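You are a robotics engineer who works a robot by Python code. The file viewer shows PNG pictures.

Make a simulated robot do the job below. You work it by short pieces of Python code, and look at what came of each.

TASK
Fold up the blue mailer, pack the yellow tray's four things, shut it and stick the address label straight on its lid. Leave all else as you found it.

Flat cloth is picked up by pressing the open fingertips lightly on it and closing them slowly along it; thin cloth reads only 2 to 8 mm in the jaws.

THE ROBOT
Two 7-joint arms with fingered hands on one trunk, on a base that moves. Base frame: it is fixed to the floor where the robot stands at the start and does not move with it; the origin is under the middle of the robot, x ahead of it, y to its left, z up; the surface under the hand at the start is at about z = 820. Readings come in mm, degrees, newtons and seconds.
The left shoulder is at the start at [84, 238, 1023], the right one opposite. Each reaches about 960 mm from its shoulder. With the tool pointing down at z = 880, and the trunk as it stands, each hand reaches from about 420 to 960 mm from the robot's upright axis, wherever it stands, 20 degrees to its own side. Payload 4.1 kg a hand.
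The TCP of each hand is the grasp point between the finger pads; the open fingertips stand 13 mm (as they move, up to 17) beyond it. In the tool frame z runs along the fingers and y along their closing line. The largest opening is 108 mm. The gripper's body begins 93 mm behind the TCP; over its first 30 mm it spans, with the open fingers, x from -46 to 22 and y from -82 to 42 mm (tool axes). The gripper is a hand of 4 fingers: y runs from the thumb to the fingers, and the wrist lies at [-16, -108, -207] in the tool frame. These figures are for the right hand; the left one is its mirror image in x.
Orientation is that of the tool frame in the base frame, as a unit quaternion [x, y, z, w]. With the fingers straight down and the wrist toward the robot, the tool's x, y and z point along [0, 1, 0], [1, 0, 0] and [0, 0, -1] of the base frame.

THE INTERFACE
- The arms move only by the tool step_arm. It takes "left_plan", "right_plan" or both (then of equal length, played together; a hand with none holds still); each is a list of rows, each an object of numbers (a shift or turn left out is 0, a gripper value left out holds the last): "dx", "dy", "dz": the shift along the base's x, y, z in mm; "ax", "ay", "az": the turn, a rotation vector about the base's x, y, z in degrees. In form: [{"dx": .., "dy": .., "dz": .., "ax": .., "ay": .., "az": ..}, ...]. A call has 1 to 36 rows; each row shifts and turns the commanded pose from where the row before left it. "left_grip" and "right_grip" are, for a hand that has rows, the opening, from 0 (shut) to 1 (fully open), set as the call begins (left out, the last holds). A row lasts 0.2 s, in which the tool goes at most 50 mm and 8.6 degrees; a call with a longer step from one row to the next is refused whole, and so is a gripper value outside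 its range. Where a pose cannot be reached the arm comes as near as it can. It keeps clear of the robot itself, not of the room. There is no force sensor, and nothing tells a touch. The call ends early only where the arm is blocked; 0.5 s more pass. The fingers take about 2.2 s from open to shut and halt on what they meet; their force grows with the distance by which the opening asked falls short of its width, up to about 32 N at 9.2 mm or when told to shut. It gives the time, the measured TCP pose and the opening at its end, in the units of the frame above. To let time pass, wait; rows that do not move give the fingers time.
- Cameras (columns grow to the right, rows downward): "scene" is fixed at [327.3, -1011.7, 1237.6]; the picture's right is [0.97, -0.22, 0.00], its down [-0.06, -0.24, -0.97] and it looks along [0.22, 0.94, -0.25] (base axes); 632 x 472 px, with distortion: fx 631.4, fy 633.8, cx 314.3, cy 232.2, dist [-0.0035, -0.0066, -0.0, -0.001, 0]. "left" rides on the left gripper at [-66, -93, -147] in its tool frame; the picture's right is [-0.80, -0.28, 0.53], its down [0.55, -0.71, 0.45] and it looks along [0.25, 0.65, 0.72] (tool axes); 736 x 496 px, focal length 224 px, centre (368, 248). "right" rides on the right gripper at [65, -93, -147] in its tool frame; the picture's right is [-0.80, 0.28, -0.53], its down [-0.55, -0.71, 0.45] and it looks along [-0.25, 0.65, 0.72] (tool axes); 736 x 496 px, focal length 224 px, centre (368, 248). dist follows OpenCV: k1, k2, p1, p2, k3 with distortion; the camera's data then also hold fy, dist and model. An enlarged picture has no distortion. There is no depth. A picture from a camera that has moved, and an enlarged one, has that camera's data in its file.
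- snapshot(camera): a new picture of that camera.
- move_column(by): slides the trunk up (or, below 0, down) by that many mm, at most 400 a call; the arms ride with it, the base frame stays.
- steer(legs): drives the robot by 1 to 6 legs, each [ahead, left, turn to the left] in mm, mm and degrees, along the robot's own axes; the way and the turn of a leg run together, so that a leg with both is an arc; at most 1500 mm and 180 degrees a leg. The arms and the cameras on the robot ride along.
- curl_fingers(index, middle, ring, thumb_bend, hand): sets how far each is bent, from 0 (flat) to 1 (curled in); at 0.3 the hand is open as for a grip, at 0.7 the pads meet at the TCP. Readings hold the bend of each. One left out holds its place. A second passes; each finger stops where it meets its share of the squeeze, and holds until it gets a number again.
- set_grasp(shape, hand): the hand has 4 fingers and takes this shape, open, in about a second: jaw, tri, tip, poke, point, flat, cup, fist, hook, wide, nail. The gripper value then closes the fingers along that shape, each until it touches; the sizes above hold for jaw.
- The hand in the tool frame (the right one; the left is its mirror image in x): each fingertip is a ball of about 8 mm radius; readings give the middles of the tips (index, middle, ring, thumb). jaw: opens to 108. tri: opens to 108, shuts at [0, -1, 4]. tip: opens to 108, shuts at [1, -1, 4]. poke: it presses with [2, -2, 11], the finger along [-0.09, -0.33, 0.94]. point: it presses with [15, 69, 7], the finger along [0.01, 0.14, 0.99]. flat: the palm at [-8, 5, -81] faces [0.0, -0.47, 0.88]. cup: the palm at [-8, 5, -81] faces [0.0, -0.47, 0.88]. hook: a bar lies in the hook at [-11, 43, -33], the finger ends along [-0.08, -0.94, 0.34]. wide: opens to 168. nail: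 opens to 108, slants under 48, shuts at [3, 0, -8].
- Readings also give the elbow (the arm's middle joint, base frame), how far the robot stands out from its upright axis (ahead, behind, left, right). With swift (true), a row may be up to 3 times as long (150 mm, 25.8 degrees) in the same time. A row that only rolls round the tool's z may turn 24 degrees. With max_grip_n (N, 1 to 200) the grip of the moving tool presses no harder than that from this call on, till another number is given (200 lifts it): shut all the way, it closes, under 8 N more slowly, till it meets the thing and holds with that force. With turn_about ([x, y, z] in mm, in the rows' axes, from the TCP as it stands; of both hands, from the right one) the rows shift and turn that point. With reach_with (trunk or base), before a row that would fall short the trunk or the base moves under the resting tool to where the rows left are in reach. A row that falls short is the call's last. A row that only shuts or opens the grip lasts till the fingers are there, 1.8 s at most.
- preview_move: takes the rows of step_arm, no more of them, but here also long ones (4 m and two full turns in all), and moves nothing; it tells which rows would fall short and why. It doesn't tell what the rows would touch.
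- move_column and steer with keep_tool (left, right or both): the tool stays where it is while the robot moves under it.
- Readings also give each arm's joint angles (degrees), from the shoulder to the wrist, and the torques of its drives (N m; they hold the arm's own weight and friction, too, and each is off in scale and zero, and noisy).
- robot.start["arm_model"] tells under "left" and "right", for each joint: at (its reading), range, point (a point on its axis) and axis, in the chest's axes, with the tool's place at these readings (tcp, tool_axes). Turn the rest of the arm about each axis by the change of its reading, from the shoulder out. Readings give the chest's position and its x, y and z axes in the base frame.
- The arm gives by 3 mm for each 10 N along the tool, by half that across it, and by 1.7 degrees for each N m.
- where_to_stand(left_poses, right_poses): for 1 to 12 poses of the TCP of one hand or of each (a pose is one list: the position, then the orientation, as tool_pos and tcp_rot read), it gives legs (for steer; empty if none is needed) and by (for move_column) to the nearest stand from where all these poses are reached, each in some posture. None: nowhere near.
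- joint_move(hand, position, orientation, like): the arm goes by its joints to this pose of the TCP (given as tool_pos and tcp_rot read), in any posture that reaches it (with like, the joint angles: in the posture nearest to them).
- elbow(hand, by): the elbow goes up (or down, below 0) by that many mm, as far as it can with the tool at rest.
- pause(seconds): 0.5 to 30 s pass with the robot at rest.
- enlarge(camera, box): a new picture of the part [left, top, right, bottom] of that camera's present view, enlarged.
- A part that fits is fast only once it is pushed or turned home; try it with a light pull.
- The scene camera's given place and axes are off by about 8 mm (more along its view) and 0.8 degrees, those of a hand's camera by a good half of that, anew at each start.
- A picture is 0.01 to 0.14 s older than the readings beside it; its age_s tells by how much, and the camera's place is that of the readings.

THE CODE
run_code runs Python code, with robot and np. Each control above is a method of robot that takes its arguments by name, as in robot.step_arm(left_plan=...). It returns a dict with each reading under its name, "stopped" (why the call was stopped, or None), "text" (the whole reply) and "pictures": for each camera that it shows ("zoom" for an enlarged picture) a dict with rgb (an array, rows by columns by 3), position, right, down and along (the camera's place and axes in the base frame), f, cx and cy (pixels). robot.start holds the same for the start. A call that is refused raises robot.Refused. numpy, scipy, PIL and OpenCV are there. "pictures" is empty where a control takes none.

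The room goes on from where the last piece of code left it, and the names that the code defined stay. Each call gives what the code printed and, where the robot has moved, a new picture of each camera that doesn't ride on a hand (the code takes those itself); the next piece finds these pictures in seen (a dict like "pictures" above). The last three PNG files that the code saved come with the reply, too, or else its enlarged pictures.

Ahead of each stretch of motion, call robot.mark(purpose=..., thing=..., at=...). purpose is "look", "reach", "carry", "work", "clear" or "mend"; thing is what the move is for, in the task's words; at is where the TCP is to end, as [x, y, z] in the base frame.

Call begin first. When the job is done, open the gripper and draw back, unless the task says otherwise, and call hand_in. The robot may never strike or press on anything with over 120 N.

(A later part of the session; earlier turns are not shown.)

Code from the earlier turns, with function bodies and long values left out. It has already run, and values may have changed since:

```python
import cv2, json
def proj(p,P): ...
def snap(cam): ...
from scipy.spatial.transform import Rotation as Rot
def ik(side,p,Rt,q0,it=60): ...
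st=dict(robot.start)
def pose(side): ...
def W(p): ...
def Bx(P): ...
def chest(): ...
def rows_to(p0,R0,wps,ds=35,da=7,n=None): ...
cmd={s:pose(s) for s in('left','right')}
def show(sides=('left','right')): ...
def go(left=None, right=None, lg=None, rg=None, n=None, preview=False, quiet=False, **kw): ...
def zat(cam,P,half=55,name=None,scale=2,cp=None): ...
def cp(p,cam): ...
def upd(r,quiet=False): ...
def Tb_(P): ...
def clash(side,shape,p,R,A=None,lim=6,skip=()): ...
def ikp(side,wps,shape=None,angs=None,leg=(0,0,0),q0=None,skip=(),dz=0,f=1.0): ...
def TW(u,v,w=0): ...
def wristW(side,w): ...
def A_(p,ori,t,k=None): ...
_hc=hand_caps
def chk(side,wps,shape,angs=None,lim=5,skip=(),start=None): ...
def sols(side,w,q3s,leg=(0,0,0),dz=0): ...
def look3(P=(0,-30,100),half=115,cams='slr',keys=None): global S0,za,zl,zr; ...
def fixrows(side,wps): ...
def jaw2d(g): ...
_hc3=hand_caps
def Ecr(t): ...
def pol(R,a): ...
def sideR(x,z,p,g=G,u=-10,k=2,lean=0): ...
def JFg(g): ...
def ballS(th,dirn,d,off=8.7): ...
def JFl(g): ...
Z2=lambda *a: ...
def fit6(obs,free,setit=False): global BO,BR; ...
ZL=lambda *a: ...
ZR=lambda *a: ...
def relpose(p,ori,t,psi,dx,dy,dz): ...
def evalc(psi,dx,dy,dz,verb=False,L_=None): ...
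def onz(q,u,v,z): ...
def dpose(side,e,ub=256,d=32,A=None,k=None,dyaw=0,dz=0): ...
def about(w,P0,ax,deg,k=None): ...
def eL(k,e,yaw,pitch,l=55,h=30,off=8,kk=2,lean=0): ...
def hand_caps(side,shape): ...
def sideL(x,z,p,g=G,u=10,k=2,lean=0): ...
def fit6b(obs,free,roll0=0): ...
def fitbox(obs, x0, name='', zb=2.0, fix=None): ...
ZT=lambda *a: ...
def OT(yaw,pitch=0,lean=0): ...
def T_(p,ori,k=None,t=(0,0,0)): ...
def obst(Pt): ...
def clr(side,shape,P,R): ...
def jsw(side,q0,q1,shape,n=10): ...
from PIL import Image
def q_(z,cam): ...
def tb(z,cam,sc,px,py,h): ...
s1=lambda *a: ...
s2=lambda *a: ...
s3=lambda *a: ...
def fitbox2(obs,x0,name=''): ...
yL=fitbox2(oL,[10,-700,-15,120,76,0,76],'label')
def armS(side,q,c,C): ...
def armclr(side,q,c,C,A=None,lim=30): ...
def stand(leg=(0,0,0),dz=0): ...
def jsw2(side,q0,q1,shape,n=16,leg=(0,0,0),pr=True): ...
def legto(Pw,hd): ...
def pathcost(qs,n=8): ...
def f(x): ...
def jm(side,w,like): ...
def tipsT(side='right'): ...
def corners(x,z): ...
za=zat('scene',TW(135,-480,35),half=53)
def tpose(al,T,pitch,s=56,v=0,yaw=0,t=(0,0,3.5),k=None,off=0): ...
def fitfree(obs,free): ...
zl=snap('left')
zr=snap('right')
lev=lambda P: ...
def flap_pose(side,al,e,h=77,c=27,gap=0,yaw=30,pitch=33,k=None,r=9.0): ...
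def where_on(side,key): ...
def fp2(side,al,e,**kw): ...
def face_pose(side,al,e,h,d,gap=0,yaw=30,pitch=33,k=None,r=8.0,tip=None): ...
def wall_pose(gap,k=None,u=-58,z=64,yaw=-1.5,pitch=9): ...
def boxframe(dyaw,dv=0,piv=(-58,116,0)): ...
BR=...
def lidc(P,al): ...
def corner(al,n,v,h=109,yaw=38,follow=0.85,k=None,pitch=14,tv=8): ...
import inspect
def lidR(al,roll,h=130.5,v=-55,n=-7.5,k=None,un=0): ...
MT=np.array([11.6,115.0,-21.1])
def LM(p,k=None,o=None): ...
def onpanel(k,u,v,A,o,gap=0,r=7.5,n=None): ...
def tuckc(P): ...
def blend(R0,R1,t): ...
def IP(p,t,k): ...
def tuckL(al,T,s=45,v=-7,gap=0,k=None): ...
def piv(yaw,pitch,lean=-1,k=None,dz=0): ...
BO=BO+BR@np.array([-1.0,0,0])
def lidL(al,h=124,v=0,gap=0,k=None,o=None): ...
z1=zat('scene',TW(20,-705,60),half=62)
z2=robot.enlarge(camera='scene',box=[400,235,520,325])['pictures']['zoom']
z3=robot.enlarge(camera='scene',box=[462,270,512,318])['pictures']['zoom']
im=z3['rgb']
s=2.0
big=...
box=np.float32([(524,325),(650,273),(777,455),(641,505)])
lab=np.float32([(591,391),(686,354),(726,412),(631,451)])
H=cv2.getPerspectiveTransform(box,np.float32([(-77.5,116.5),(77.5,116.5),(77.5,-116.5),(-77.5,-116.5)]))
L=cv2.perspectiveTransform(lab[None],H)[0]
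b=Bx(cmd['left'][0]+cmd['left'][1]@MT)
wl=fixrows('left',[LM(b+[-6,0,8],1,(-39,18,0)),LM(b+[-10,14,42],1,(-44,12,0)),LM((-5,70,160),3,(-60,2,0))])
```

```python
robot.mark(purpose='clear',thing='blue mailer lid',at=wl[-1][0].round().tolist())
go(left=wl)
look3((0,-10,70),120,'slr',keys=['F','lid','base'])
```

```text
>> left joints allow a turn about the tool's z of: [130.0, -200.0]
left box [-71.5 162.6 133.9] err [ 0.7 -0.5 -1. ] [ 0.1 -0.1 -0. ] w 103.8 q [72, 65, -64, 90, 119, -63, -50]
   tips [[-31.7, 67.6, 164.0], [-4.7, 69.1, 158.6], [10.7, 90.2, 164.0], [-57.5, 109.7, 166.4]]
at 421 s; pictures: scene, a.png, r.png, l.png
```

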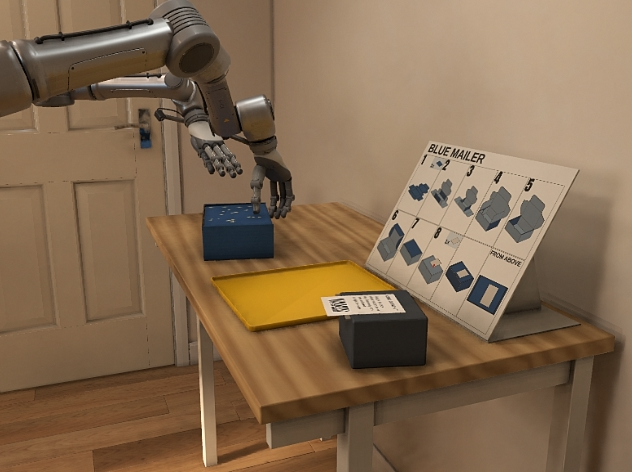

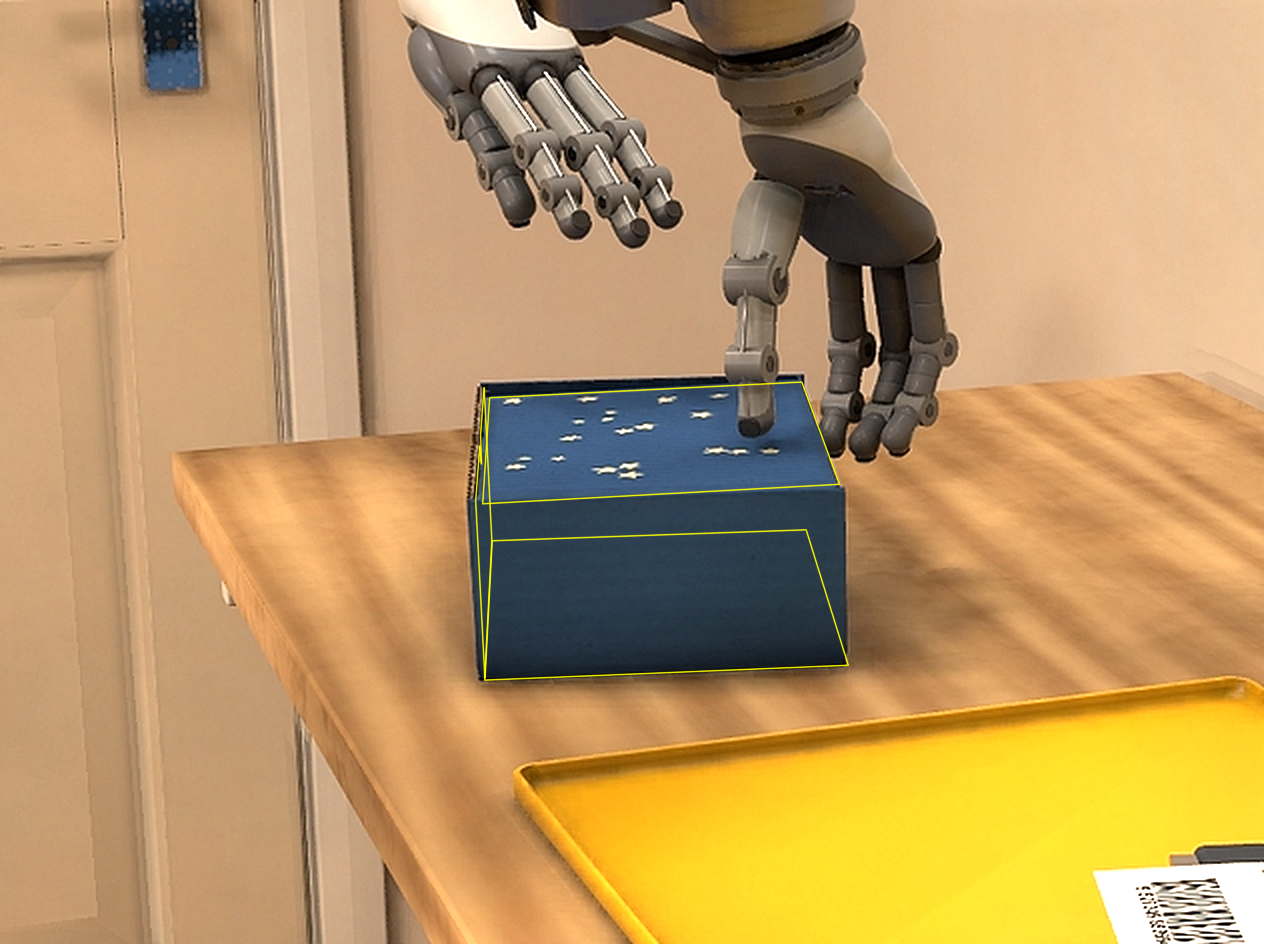

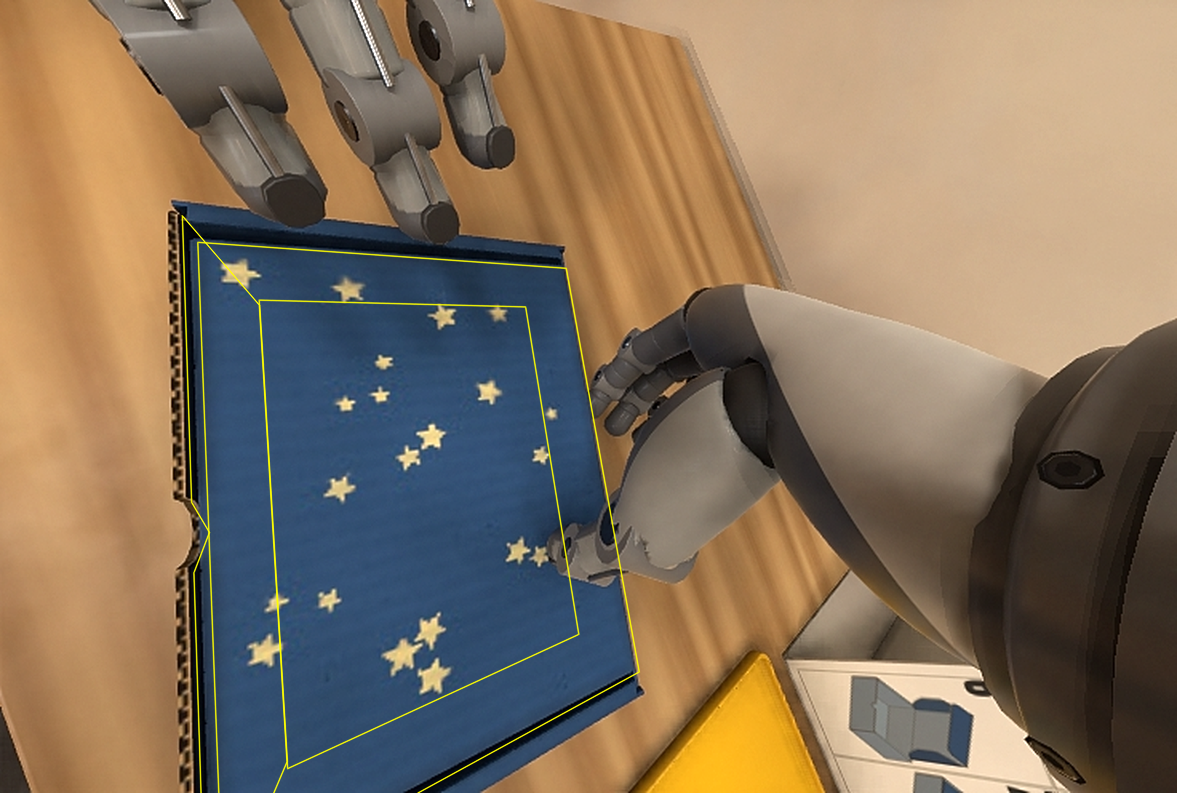

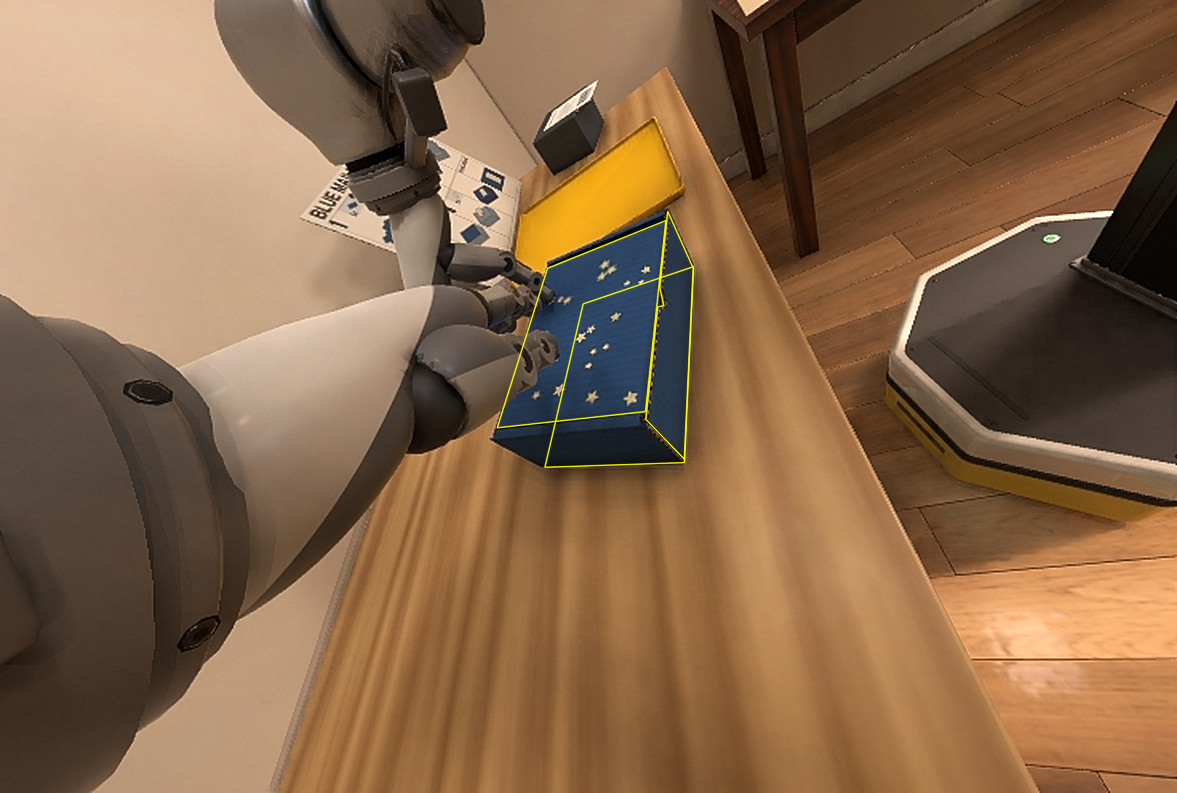

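```python
obs=[(za,'scene',2.0,479,681,'base',-77.5,-116.5,0),(za,'scene',2.0,847,664,'base',77.5,-116.5,0),(za,'scene',2.0,845,487,'SR',77.5,-193,0),
(za,'scene',2.0,468,501,'SR',-77.5,-193,0),(za,'scene',2.0,480,383,'SL',-77.5,193,0),(za,'scene',2.0,804,375,'SL',77.5,193,0),
(zr,'right',1.6,172,201,'SL',-77.5,193,0),(zr,'right',1.6,565,246,'SL',77.5,193,0),(zr,'right',1.6,643,693,'SR',77.5,-193,0),
(zl,'left',1.6,686,463,'base',-77.5,116.5,0),(zl,'left',1.6,545,467,'base',77.5,116.5,0),(zl,'left',1.6,491,440,'SL',77.5,193,0),(zl,'left',1.6,643,421,'SL',-77.5,193,0),(zl,'left',1.6,669,210,'SR',-77.5,-193,0),(zl,'left',1.6,695,266,'base',-77.5,-116.5,0),(zl,'left',1.6,545,262,'SR',77.5,-193,0)]
fit6(obs,['SL','SR'],setit=True)
print(Tb_(BO),np.degrees(np.arctan2(BR[1,0],BR[0,0]))-9.15)
LY=yL[2]
def LW(x,y=0,z=0):   # label frame at the dispenser -> base
    a=np.radians(LY);return TW(yL[0]+x*np.cos(a)-y*np.sin(a),yL[1]+x*np.sin(a)+y*np.cos(a),yL[6]+z)
PC=np.array([0,-0.5,3.5])
def LP(x,z,tilt,k=None,y=0,dyaw=0):
    R=OT(LY+dyaw,90-tilt,0);w=(LW(x,y,z)-R@PC,R);return w if k is None else w+(k,)
wg=LP(-42.5,0,19);print(Tb_(wg[0]),Tb_(wristW('right',wg)),Tb_(wg[0]+wg[1]@np.array([66,-97,-152])),clash('right',0.25,wg[0],wg[1],lim=30))
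for s in sols('right',wg,[-120,-100,-80,-60,-40,-20,0]): print(s)
print(st['right_joint angles'])
```

```text
shift [-1.1  0.3 -0.1] roll,pitch,dz [ 0.1 -0.1  0.7] {'SL': 90.2, 'SR': 92.3} res [0.4 0.9 0.3 0.9 0.1 0.7 0.4 0.4 1.  0.2 0.6 0.7 1.5 0.7 0.3 1.8]
[-21.58599368 -70.08714038   0.        ] -13.084988726064118
[ -44.11527694 -694.07082247   77.31919169] [-271.61358182 -651.12529317   42.40668978] [-196.92341684 -585.74082289   35.09024933] wrist/table:28 cam/table:19
([63, 80, -120, 121, 134, 109, -40], 6, [-319, -783, 355])
([52, 82, -120, 104, -49, -103, 157], 12, [-348, -802, 330])
([47, 84, -100, 122, 129, 102, -46], 13, [-359, -809, 334])
([37, 83, -100, 103, -55, -97, 152], 18, [-382, -818, 308])
([31, 85, -80, 123, 126, 95, -51], 20, [-394, -825, 312])
([23, 83, -80, 103, -59, -90, 148], 24, [-415, -829, 284])
([16, 83, -60, 123, 124, 88, -55], 21, [-430, -835, 285])
([9, 79, -60, 102, -64, -83, 143], 29, [-451, -835, 253])
([1, 78, -40, 122, 121, 80, -60], 22, [-472, -839, 248])
([-4, 72, -40, 101, -71, -72, 139], 33, [-494, -832, 210])
([-11, 67, -20, 122, 117, 66, -67], 22, [-528, -827, 188])
([-13, 60, -20, 100, -80, -58, 135], 37, [-545, -807, 147])
([-18, 47, 0, 122, 115, 43, -78], 22, [-590, -768, 95])
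([-16, 42, 0, 100, -94, -37, 133], 39, [-590, -742, 68])
[107.1, 19.0, -117.0, 71.0, 108.6, -42.9, 41.0]
at 421 s; pictures: none, as the robot has not moved
```

```python
wp_=A_((-38,-20,114),(0,70,0),PC)
print(Tb_(wp_[0]),Tb_(wristW('right',wp_)))
for s in sols('right',wp_,[-120,-100,-80,-60,-40,-20,0]): print(s)
```

```text
[-66.16421655 -80.25891041 115.66691681] [-295.34336536  -43.6223841    84.79034491]
([61, 6, -80, 96, 129, 121, -101], -6, [-230, -371, 162])
([50, 3, -80, 76, -56, -109, 94], 6, [-279, -376, 97])
([37, 0, -60, 98, 104, 96, -114], 19, [-334, -383, 47])
([35, -4, -60, 74, -79, -91, 87], 19, [-358, -366, 37])
([13, -20, -40, 98, 79, 62, -115], 3, [-494, -313, 6])
([20, -16, -40, 74, -104, -70, 88], 7, [-451, -327, 10])
at 421 s; pictures: none, as the robot has not moved
```

```python
p0,R0=cmd['right'];wpre=LP(-100,21,19)
def mixp(P,t,k=None): 
    w=(np.array(P,float),blend(R0,wpre[1],t));return w if k is None else w+(k,)
wr=fixrows('right',[mixp(p0+BR@np.array([4,-3,32]),0.03),mixp(TW(25,-190,190),0.22),mixp(TW(-40,-420,200),0.55),mixp(TW(-100,-620,140),0.88),wpre])
print([w[2] for w in wr],round(np.degrees(Rot.from_matrix(wpre[1]@R0.T).magnitude())))
# dense ik
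dense=[];pa,Ra=p0,R0
for w in wr:
    for t in np.linspace(0,1,w[2]+1)[1:]: dense.append((pa+t*(w[0]-pa),blend(Ra,w[1],t)))
    pa,Ra=w[0],w[1]
q=np.array(st['right_joint angles']);c,C=chest()
for w in dense:
    q,e,mg=ik('right',C.T@(w[0]-c),C.T@w[1],q);print(Tb_(w[0]).round().astype(int),q.round().astype(int),round(e,1),round(mg),armclr('right',q,c,C),clash('right',0.56,w[0],w[1],lim=12))
r=go(right=wr,preview=True)
```

```text
[1, 3, 6, 5, 2] 99
[ 46 -95 114] [ 86  24 -77  75  72 -71  44] 0.0 44  
[  39 -127  140] [ 85  32 -76  88  64 -73  53] 0.0 42  
[  32 -158  165] [ 85  39 -77  99  58 -74  61] 0.0 41  
[  25 -190  190] [ 84  45 -77 108  53 -76  67] 0.0 36  
[  14 -228  192] [ 80  50 -76 116  45 -79  71] 0.0 28  
[   3 -267  193] [ 75  55 -73 123  37 -81  74] 0.0 21  
[  -8 -305  195] [ 68  59 -70 129  28 -84  75] 0.0 15  
[ -18 -343  197] [ 60  62 -64 134  20 -86  75] 0.0 10  
[ -29 -382  198] [ 49  64 -57 138  11 -87  72] 0.0 6  
[ -40 -420  200] [ 36  64 -47 140   2 -86  68] 0.0 4  
[ -52 -460  188] [ 20  59 -34 141 -10 -81  61] 0.0 3  
[ -64 -500  176] [  6  51 -23 140 -20 -71  56] 0.0 4  
[ -76 -540  164] [ -6  45 -15 137 -29 -59  56] 0.0 7  
[ -88 -580  152] [-14  37  -6 133 -38 -44  60] 0.0 11  
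[-100 -620  140] [-19  26   4 128 -46 -28  64] 0.0 16  
[-100 -650  119] [-17  11  15 120 -52 -10  63] 0.0 24  
[-100 -679   98] [-11  -2  26 115 -42   5  47] 0.0 21  
every row is in reach
right fingertips at the last pose, as now bent (base frame): [[502.0, -146.0, 955.0], [500.0, -165.0, 955.0], [495.0, -182.0, 956.0], [475.0, -157.0, 883.0]]
at 421 s; pictures: scene
```

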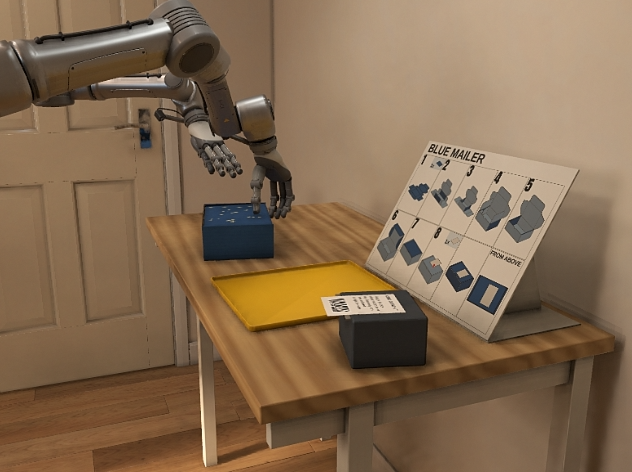

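```python
wr=fixrows('right',[mixp(p0+BR@np.array([4,-3,32]),0.03),mixp(TW(38,-190,185),0.22),mixp(TW(5,-420,195),0.55),mixp(TW(-78,-620,150),0.88),wpre])
r=robot.preview_move(right_plan=[x if x else {'dx':0} for x in rows_to(*cmd['right'],wr)]);print(r['text'][:60])
if r['text'].startswith('every row'):
    robot.mark(purpose='reach',thing='address label',at=wpre[0].round().tolist())
    go(right=wr)
    print(Tb_(pose('right')[0]),Tb_(st['right_elbow']) if 'right_elbow' in st else [k for k in st if 'elbow' in k])
    zr=snap('right');Image.fromarray(np.clip(np.array(Image.fromarray(zr['rgb']).resize((1178,794),Image.LANCZOS))*1.3,0,255).astype(np.uint8)).save('r.png')
```

```text
every row is in reach
right fingertips at the last pose, as 
  >> right joints allow a turn about the tool's z of: [270.0, -120.0]
right box [  61.4 -611.6  100.8] err [-0.5 -0.3  2.5] [0.4 0.1 0.1] w 60.9 q [42, 88, -110, 115, -57, -105, 150]
   tips [[78.2, -602.6, 134.7], [77.2, -621.4, 135.5], [73.1, -638.9, 136.0], [51.8, -615.2, 64.1]]
[-100.26231942 -679.70528709  100.8       ] [-390.5210879  -826.01009673  334.8       ]
at 425 s; pictures: scene, r.png
```

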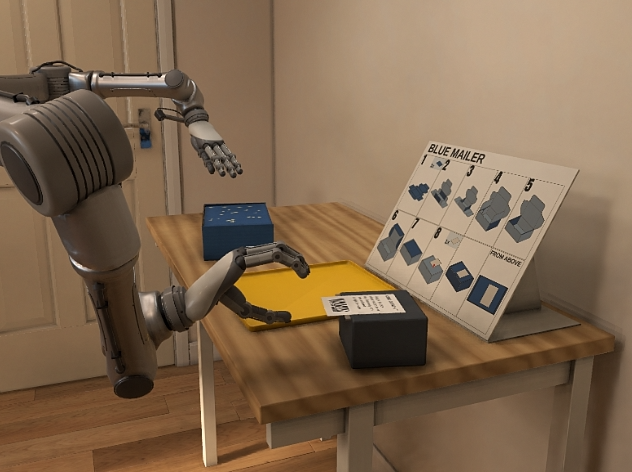

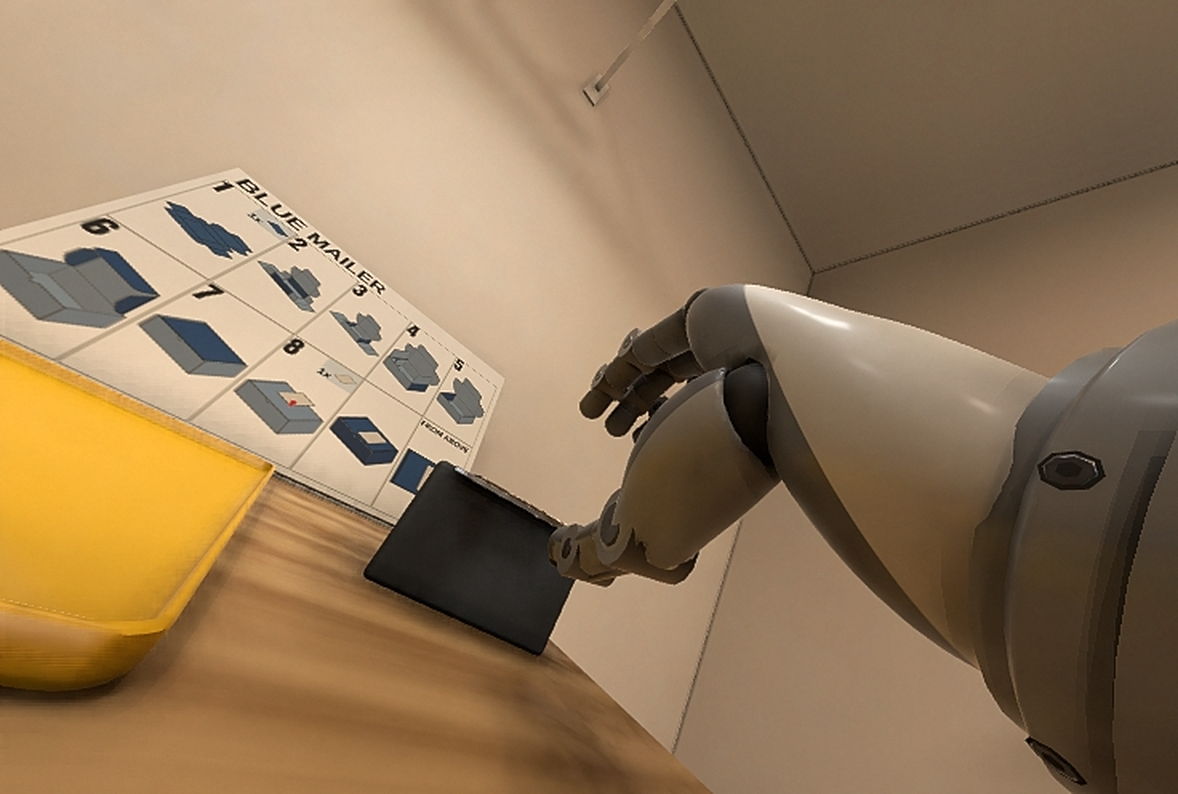

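```python
def sv(z,name,s=2.0,g=1.6,pts=(),cam='scene',poly=()):
    im=np.ascontiguousarray(np.clip(np.array(Image.fromarray(z['rgb']).resize((int(z['rgb'].shape[1]*s),int(z['rgb'].shape[0]*s)),Image.LANCZOS))*g,0,255).astype(np.uint8));q=cp(z,cam)
    for P in pts: cv2.circle(im,tuple(np.round(proj(q,P)*s).astype(int).tolist()),3,(255,0,0),-1)
    for P in poly: cv2.polylines(im,[np.round(proj(q,np.array(P))*s*16).astype(np.int32)],True,(0,255,0),1,cv2.LINE_AA,4)
    Image.fromarray(im).save(name)
LC=[LW(-56.8,38.1),LW(-56.8,-38.1),LW(56.8,-38.1),LW(56.8,38.1)]
p,R=pose('right');tips=[p+R@np.array(t) for t in st['right_fingertips']]
z1=zat('right',LW(-50,0,-10),half=62);sv(z1,'r.png',1.6,2.2,LC+tips,'right')
z2=zat('scene',LW(-50,0,10),half=70);sv(z2,'a.png',2.0,1.5,LC+tips,'scene')
q=np.array(st['right_joint angles']);c,C=chest();q,e,mg=ik('right',C.T@(wg[0]-c),C.T@wg[1],q);print(q.round(),mg,armclr('right',q,c,C,lim=70))
```

```text
[ -8.  67. -30. 101. -75. -66. 136.] 36.10100078527029 cam/tray:29 cam/table:15
at 425 s; pictures: r.png, a.png
```

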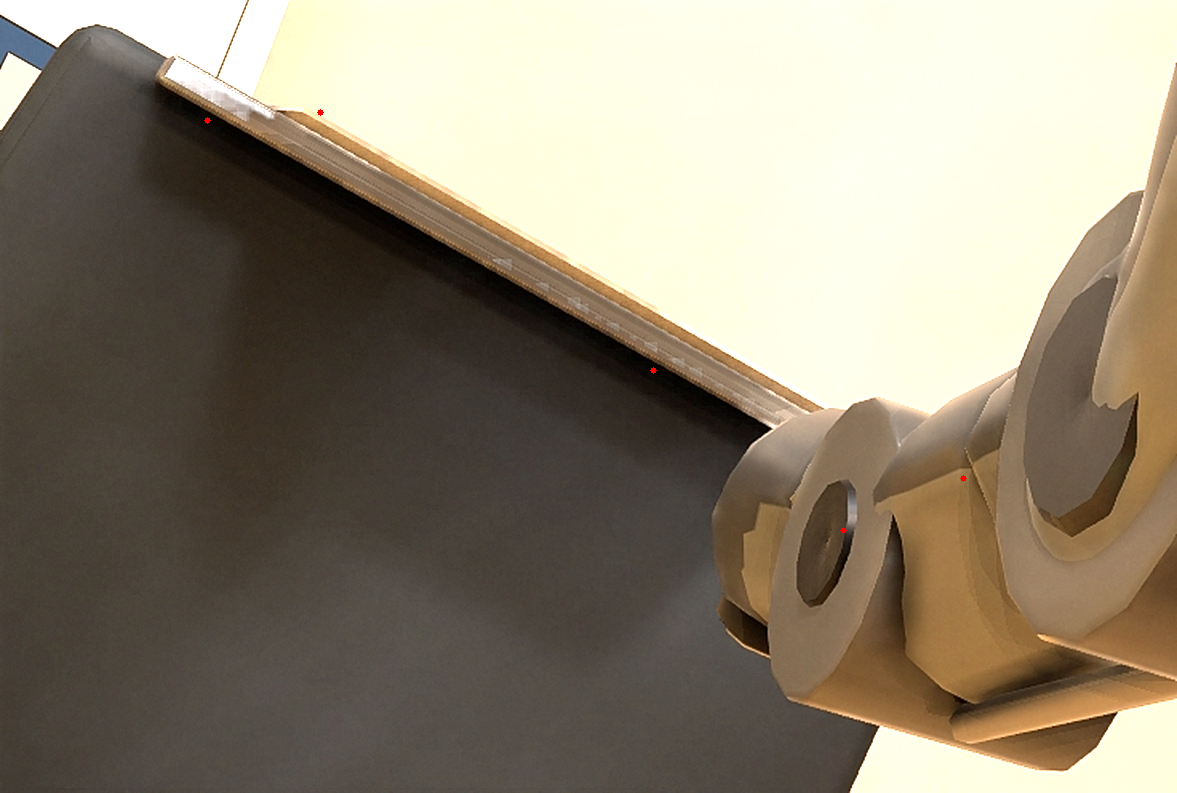

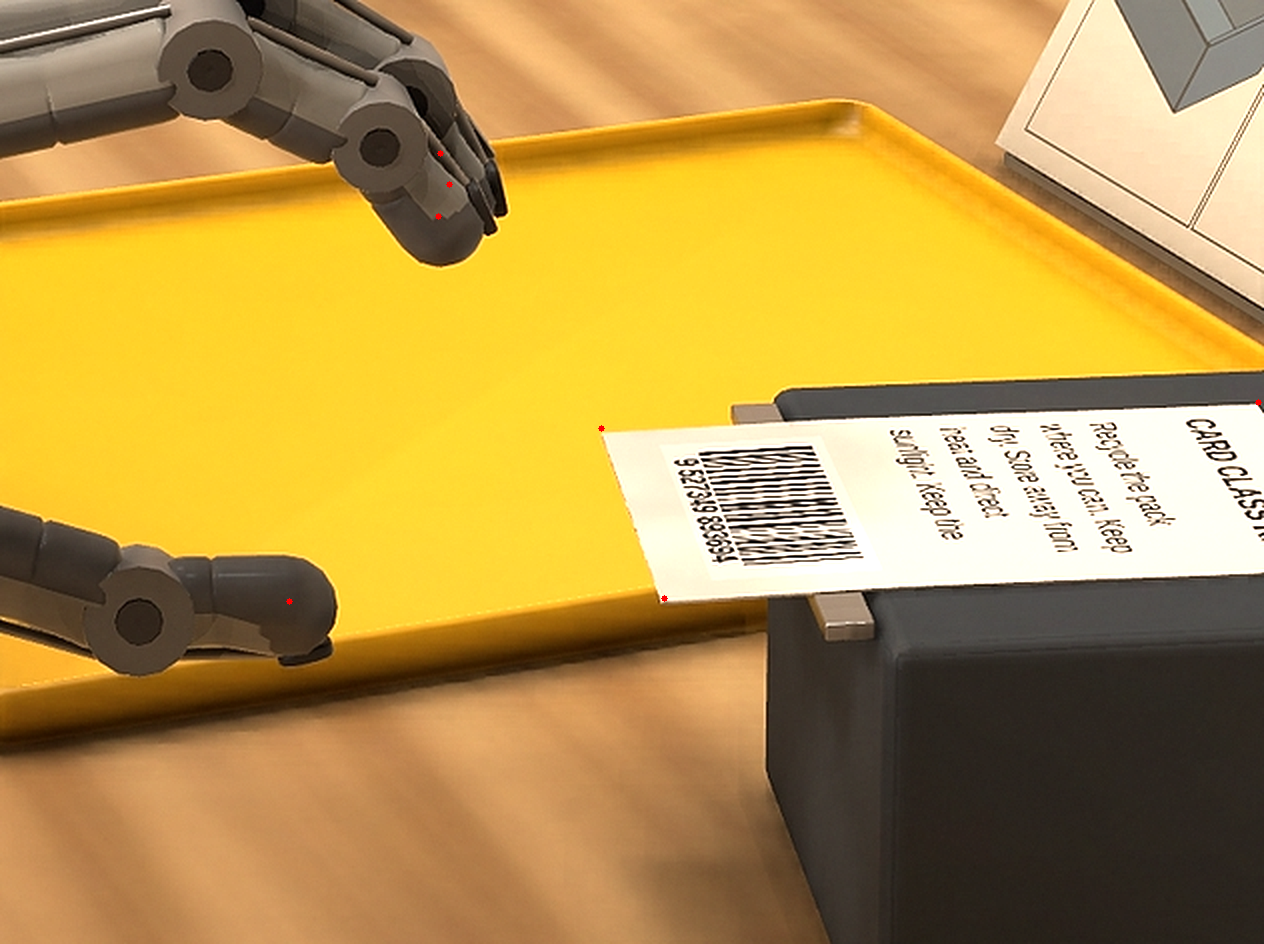

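```python
wg=LP(-42.5,-1.0,19)
robot.mark(purpose='reach',thing='address label',at=wg[0].round().tolist())
r=upd(robot.set_grasp(shape='tri',hand='right'));print(st['right_fingertips'])
wr=fixrows('right',[LP(-82,8,19,3),LP(-60,0,19,2),LP(-42.5,-1.0,19,2)])
go(right=wr,rg=0.3)
p,R=pose('right');tips=[p+R@np.array(t) for t in st['right_fingertips']]
def Lb(P):
    t=Tb_(P)-[yL[0],yL[1],yL[6]];a=np.radians(LY);return np.array([t[0]*np.cos(a)+t[1]*np.sin(a),-t[0]*np.sin(a)+t[1]*np.cos(a),t[2]])
print([Lb(t).round(1).tolist() for t in tips],st['right_fingertips'])
z1=zat('right',LW(-45,0,0),half=55);sv(z1,'r.png',1.6,2.0,LC+tips,'right')
z2=zat('scene',LW(-50,0,5),half=70);sv(z2,'a.png',2.0,1.5,LC+tips,'scene')
```

```text
[[8.5, 60.6, 3.8], [-8.3, 60.9, 5.5], [-26.6, -7.9, -57.1], [-6.3, -61.2, 1.9]]
  >> right joints allow a turn about the tool's z of: [280.0, -310.0]
right box [ 120.2 -614.6   77.7] err [ 0.9 -1.7  1.4] [ 0.2  0.1 -0.1] w 32.7 q [38, 83, -101, 104, -54, -97, 152]
   tips [[131.5, -604.8, 98.1], [131.3, -625.1, 98.5], [60.1, -640.6, 90.4], [114.3, -616.6, 52.7]]
[[-33.7, 8.5, 22.4], [-33.4, -11.8, 22.8], [-104.0, -29.4, 14.7], [-50.6, -3.9, -23.0]] [[10.2, 22.8, 3.7], [-10.1, 23.4, 3.9], [-27.8, -7.3, -60.2], [-2.3, -25.5, 2.6]]
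at 428 s; pictures: scene, r.png, a.png
```

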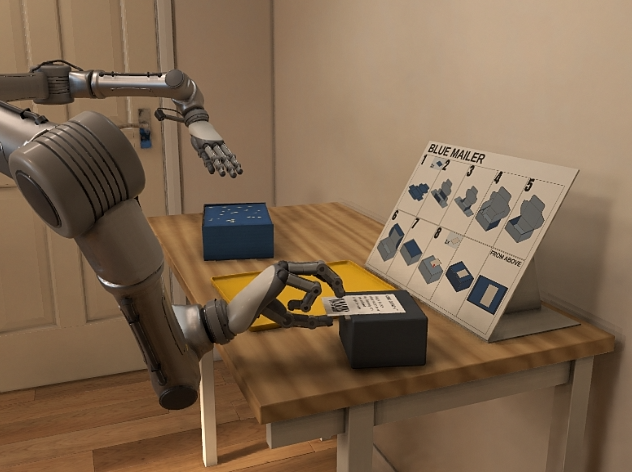

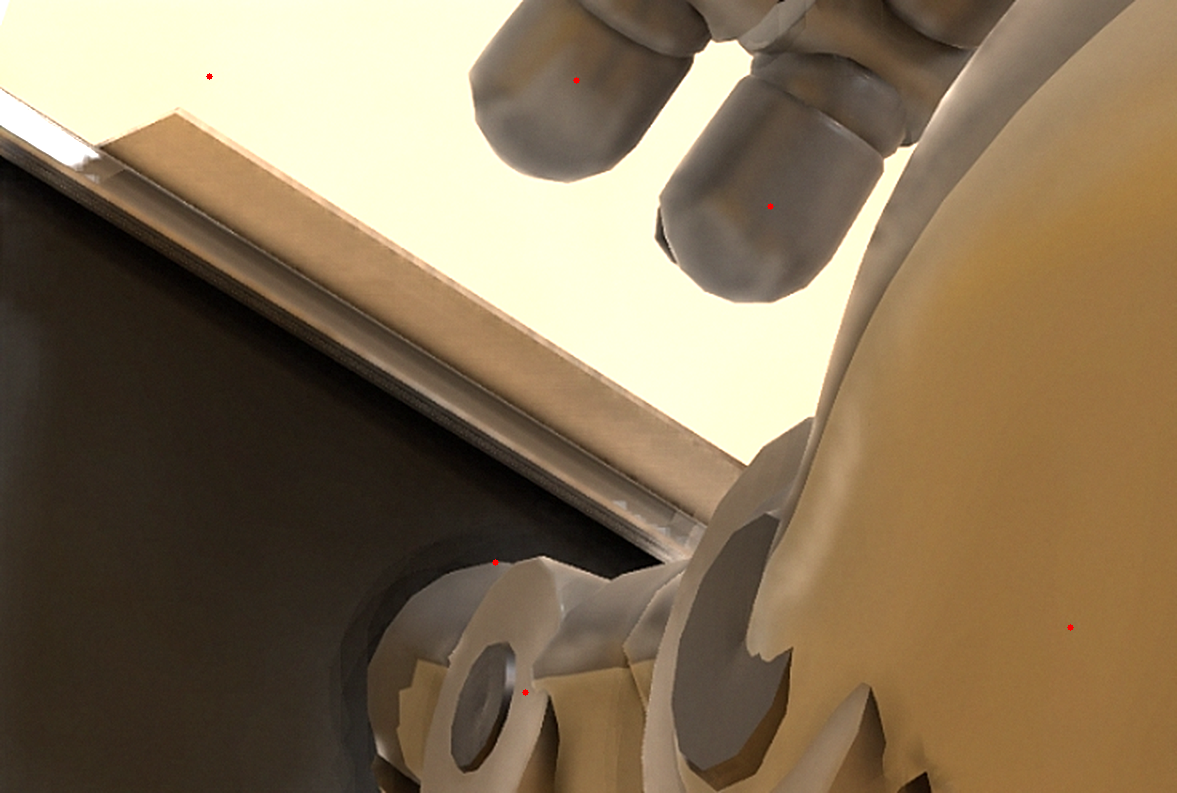

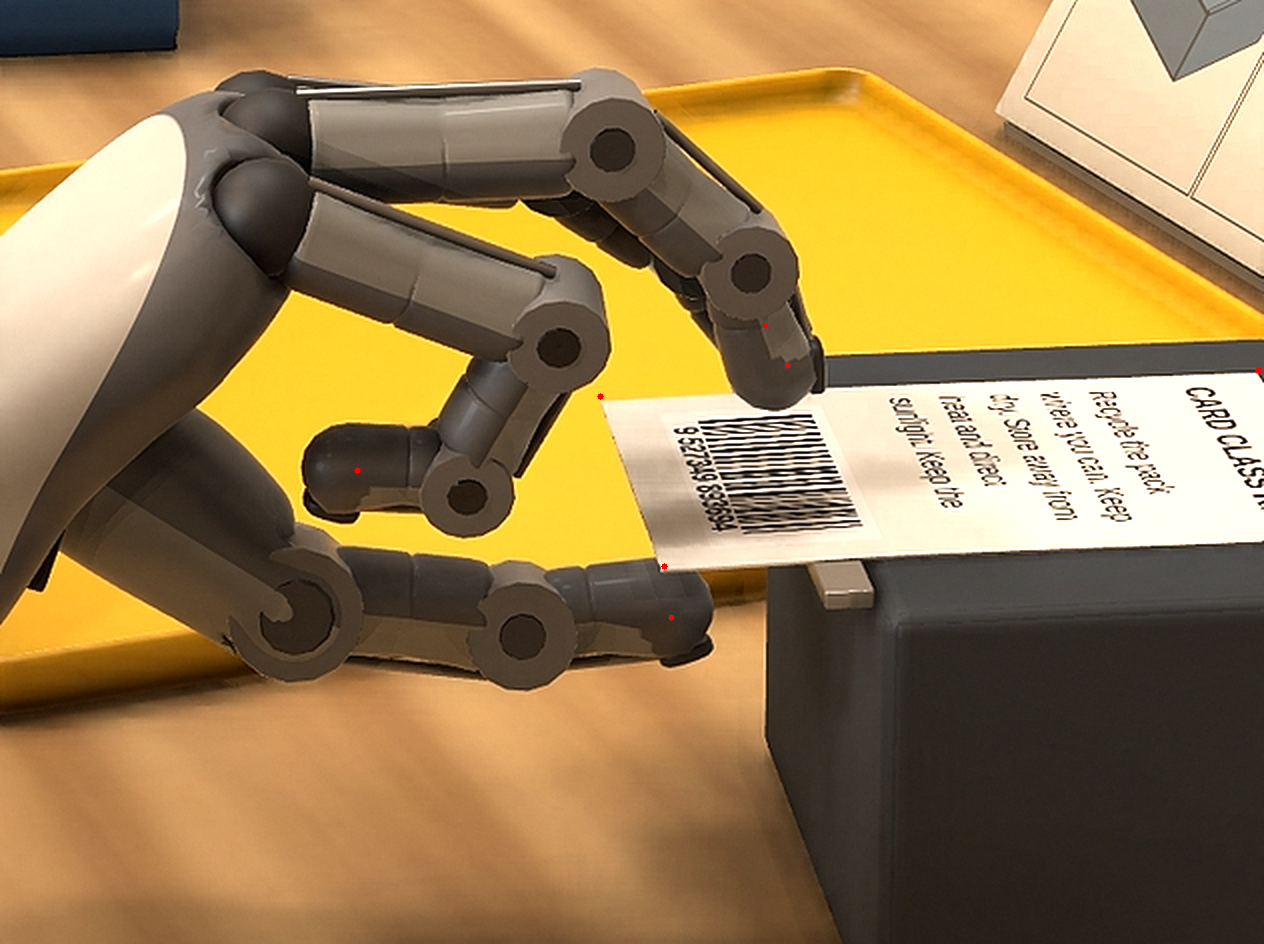

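```python
robot.mark(purpose='reach',thing='address label',at=cmd['right'][0].round().tolist())
r=upd(robot.step_arm(right_plan=[{'dx':0}],right_grip=0.0,max_grip_n=10));show(['right'])
def lookL(P=None,hs=80,hr=70,poly=()):
    global z1,z2,tips
    p,R=pose('right');tips=[p+R@np.array(t) for t in st['right_fingertips']];P=p+R@np.array([0,0,35.]) if P is None else P
    z1=zat('right',p+R@np.array([10,0,30.]),half=hr);sv(z1,'r.png',1.6,1.6,tips,'right',poly)
    z2=zat('scene',P,half=hs);sv(z2,'a.png',2.0,1.4,tips,'scene',poly)
lookL(LW(-10,0,5),poly=[LC]);print([Lb(t).round(1).tolist() for t in tips],st['right_fingertips'])
```

```text
right box [ 119.8 -614.6   78.1] err [ 0.5 -1.7  1.8] [ 0.2  0.1 -0.1] w 0.0 q [38, 83, -101, 104, -54, -97, 152]
   tips [[126.2, -605.1, 80.9], [125.1, -623.9, 81.9], [59.4, -639.8, 91.3], [120.2, -613.2, 67.3]]
[[-39.0, 8.0, 5.2], [-39.6, -10.8, 6.2], [-104.8, -28.6, 15.6], [-44.7, -0.3, -8.4]] [[9.7, 4.6, 4.8], [-9.1, 5.4, 4.0], [-27.0, -7.0, -60.7], [1.4, -10.1, 3.9]]
at 430 s; pictures: scene, r.png, a.png
```

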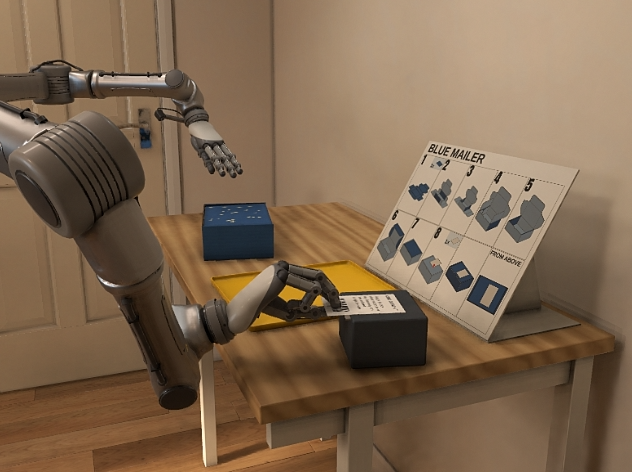

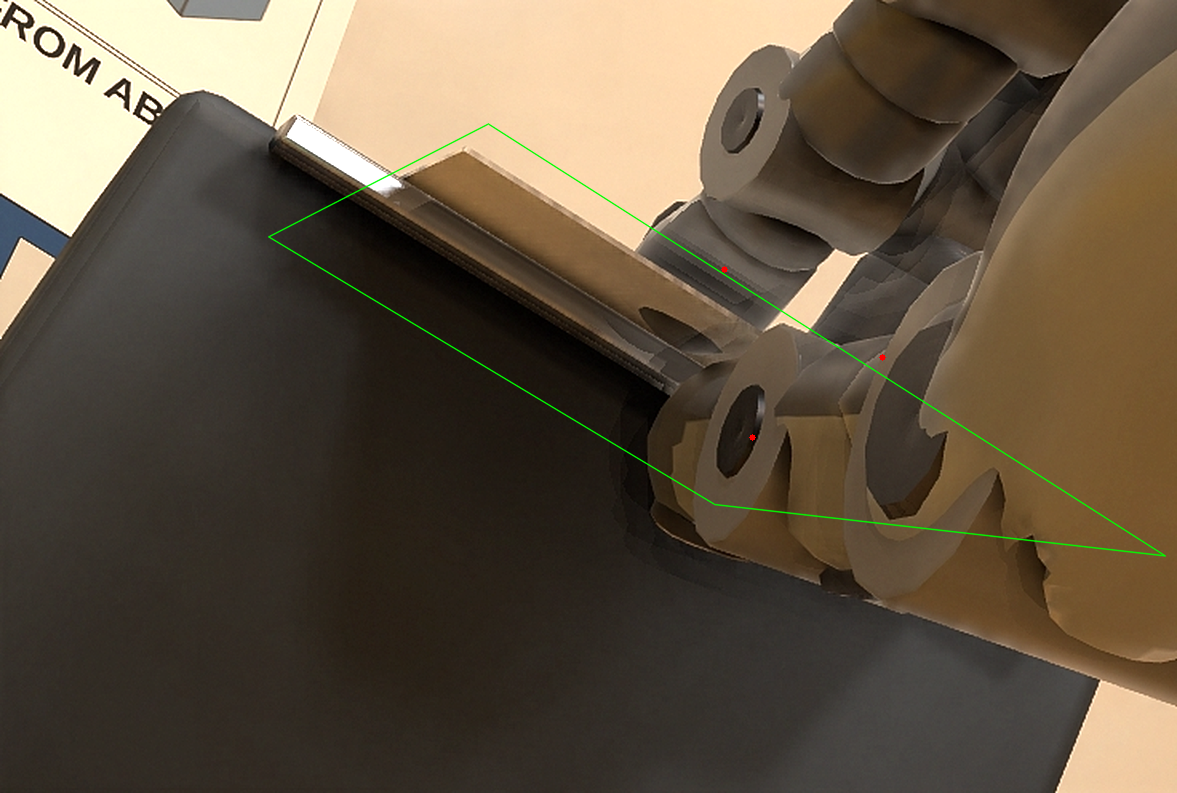

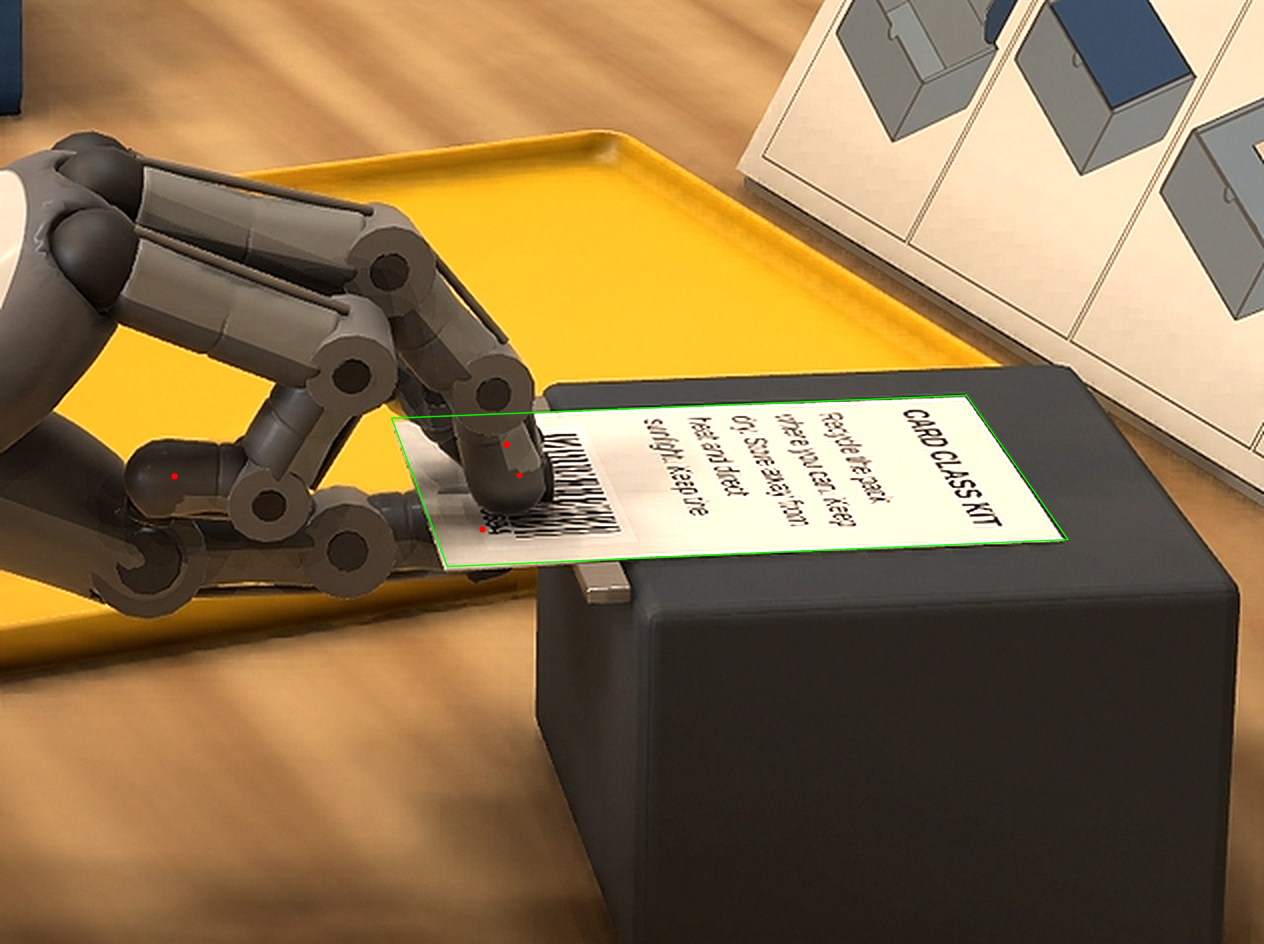

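```python
wr=[LP(-42.5,3,18.5,1),LP(-42.8,8,17.5,1),LP(-43.2,13,16,1)]
robot.mark(purpose='carry',thing='address label',at=wr[-1][0].round().tolist())
go(right=wr)
lookL(LW(-10,0,5),poly=[LC]);print([Lb(t).round(1).tolist() for t in tips],st['right_fingertips'])
```

```text
>> right joints allow a turn about the tool's z of: [210.0, -130.0]
right box [ 117.6 -612.1   91.2] err [-1.   0.7  1. ] [-0.   0.  -0.1] w 0.0 q [38, 83, -100, 104, -56, -99, 152]
   tips [[122.8, -602.3, 92.8], [122.9, -622.7, 94.5], [47.4, -637.2, 106.2], [119.0, -611.2, 82.5]]
[[-42.5, 10.7, 17.1], [-41.8, -9.7, 18.8], [-116.8, -26.3, 30.5], [-46.0, 1.7, 6.8]] [[10.0, 2.9, 4.3], [-10.4, 4.7, 4.5], [-27.1, -4.8, -70.8], [1.0, -8.0, 3.8]]
at 431 s; pictures: scene, r.png, a.png
```

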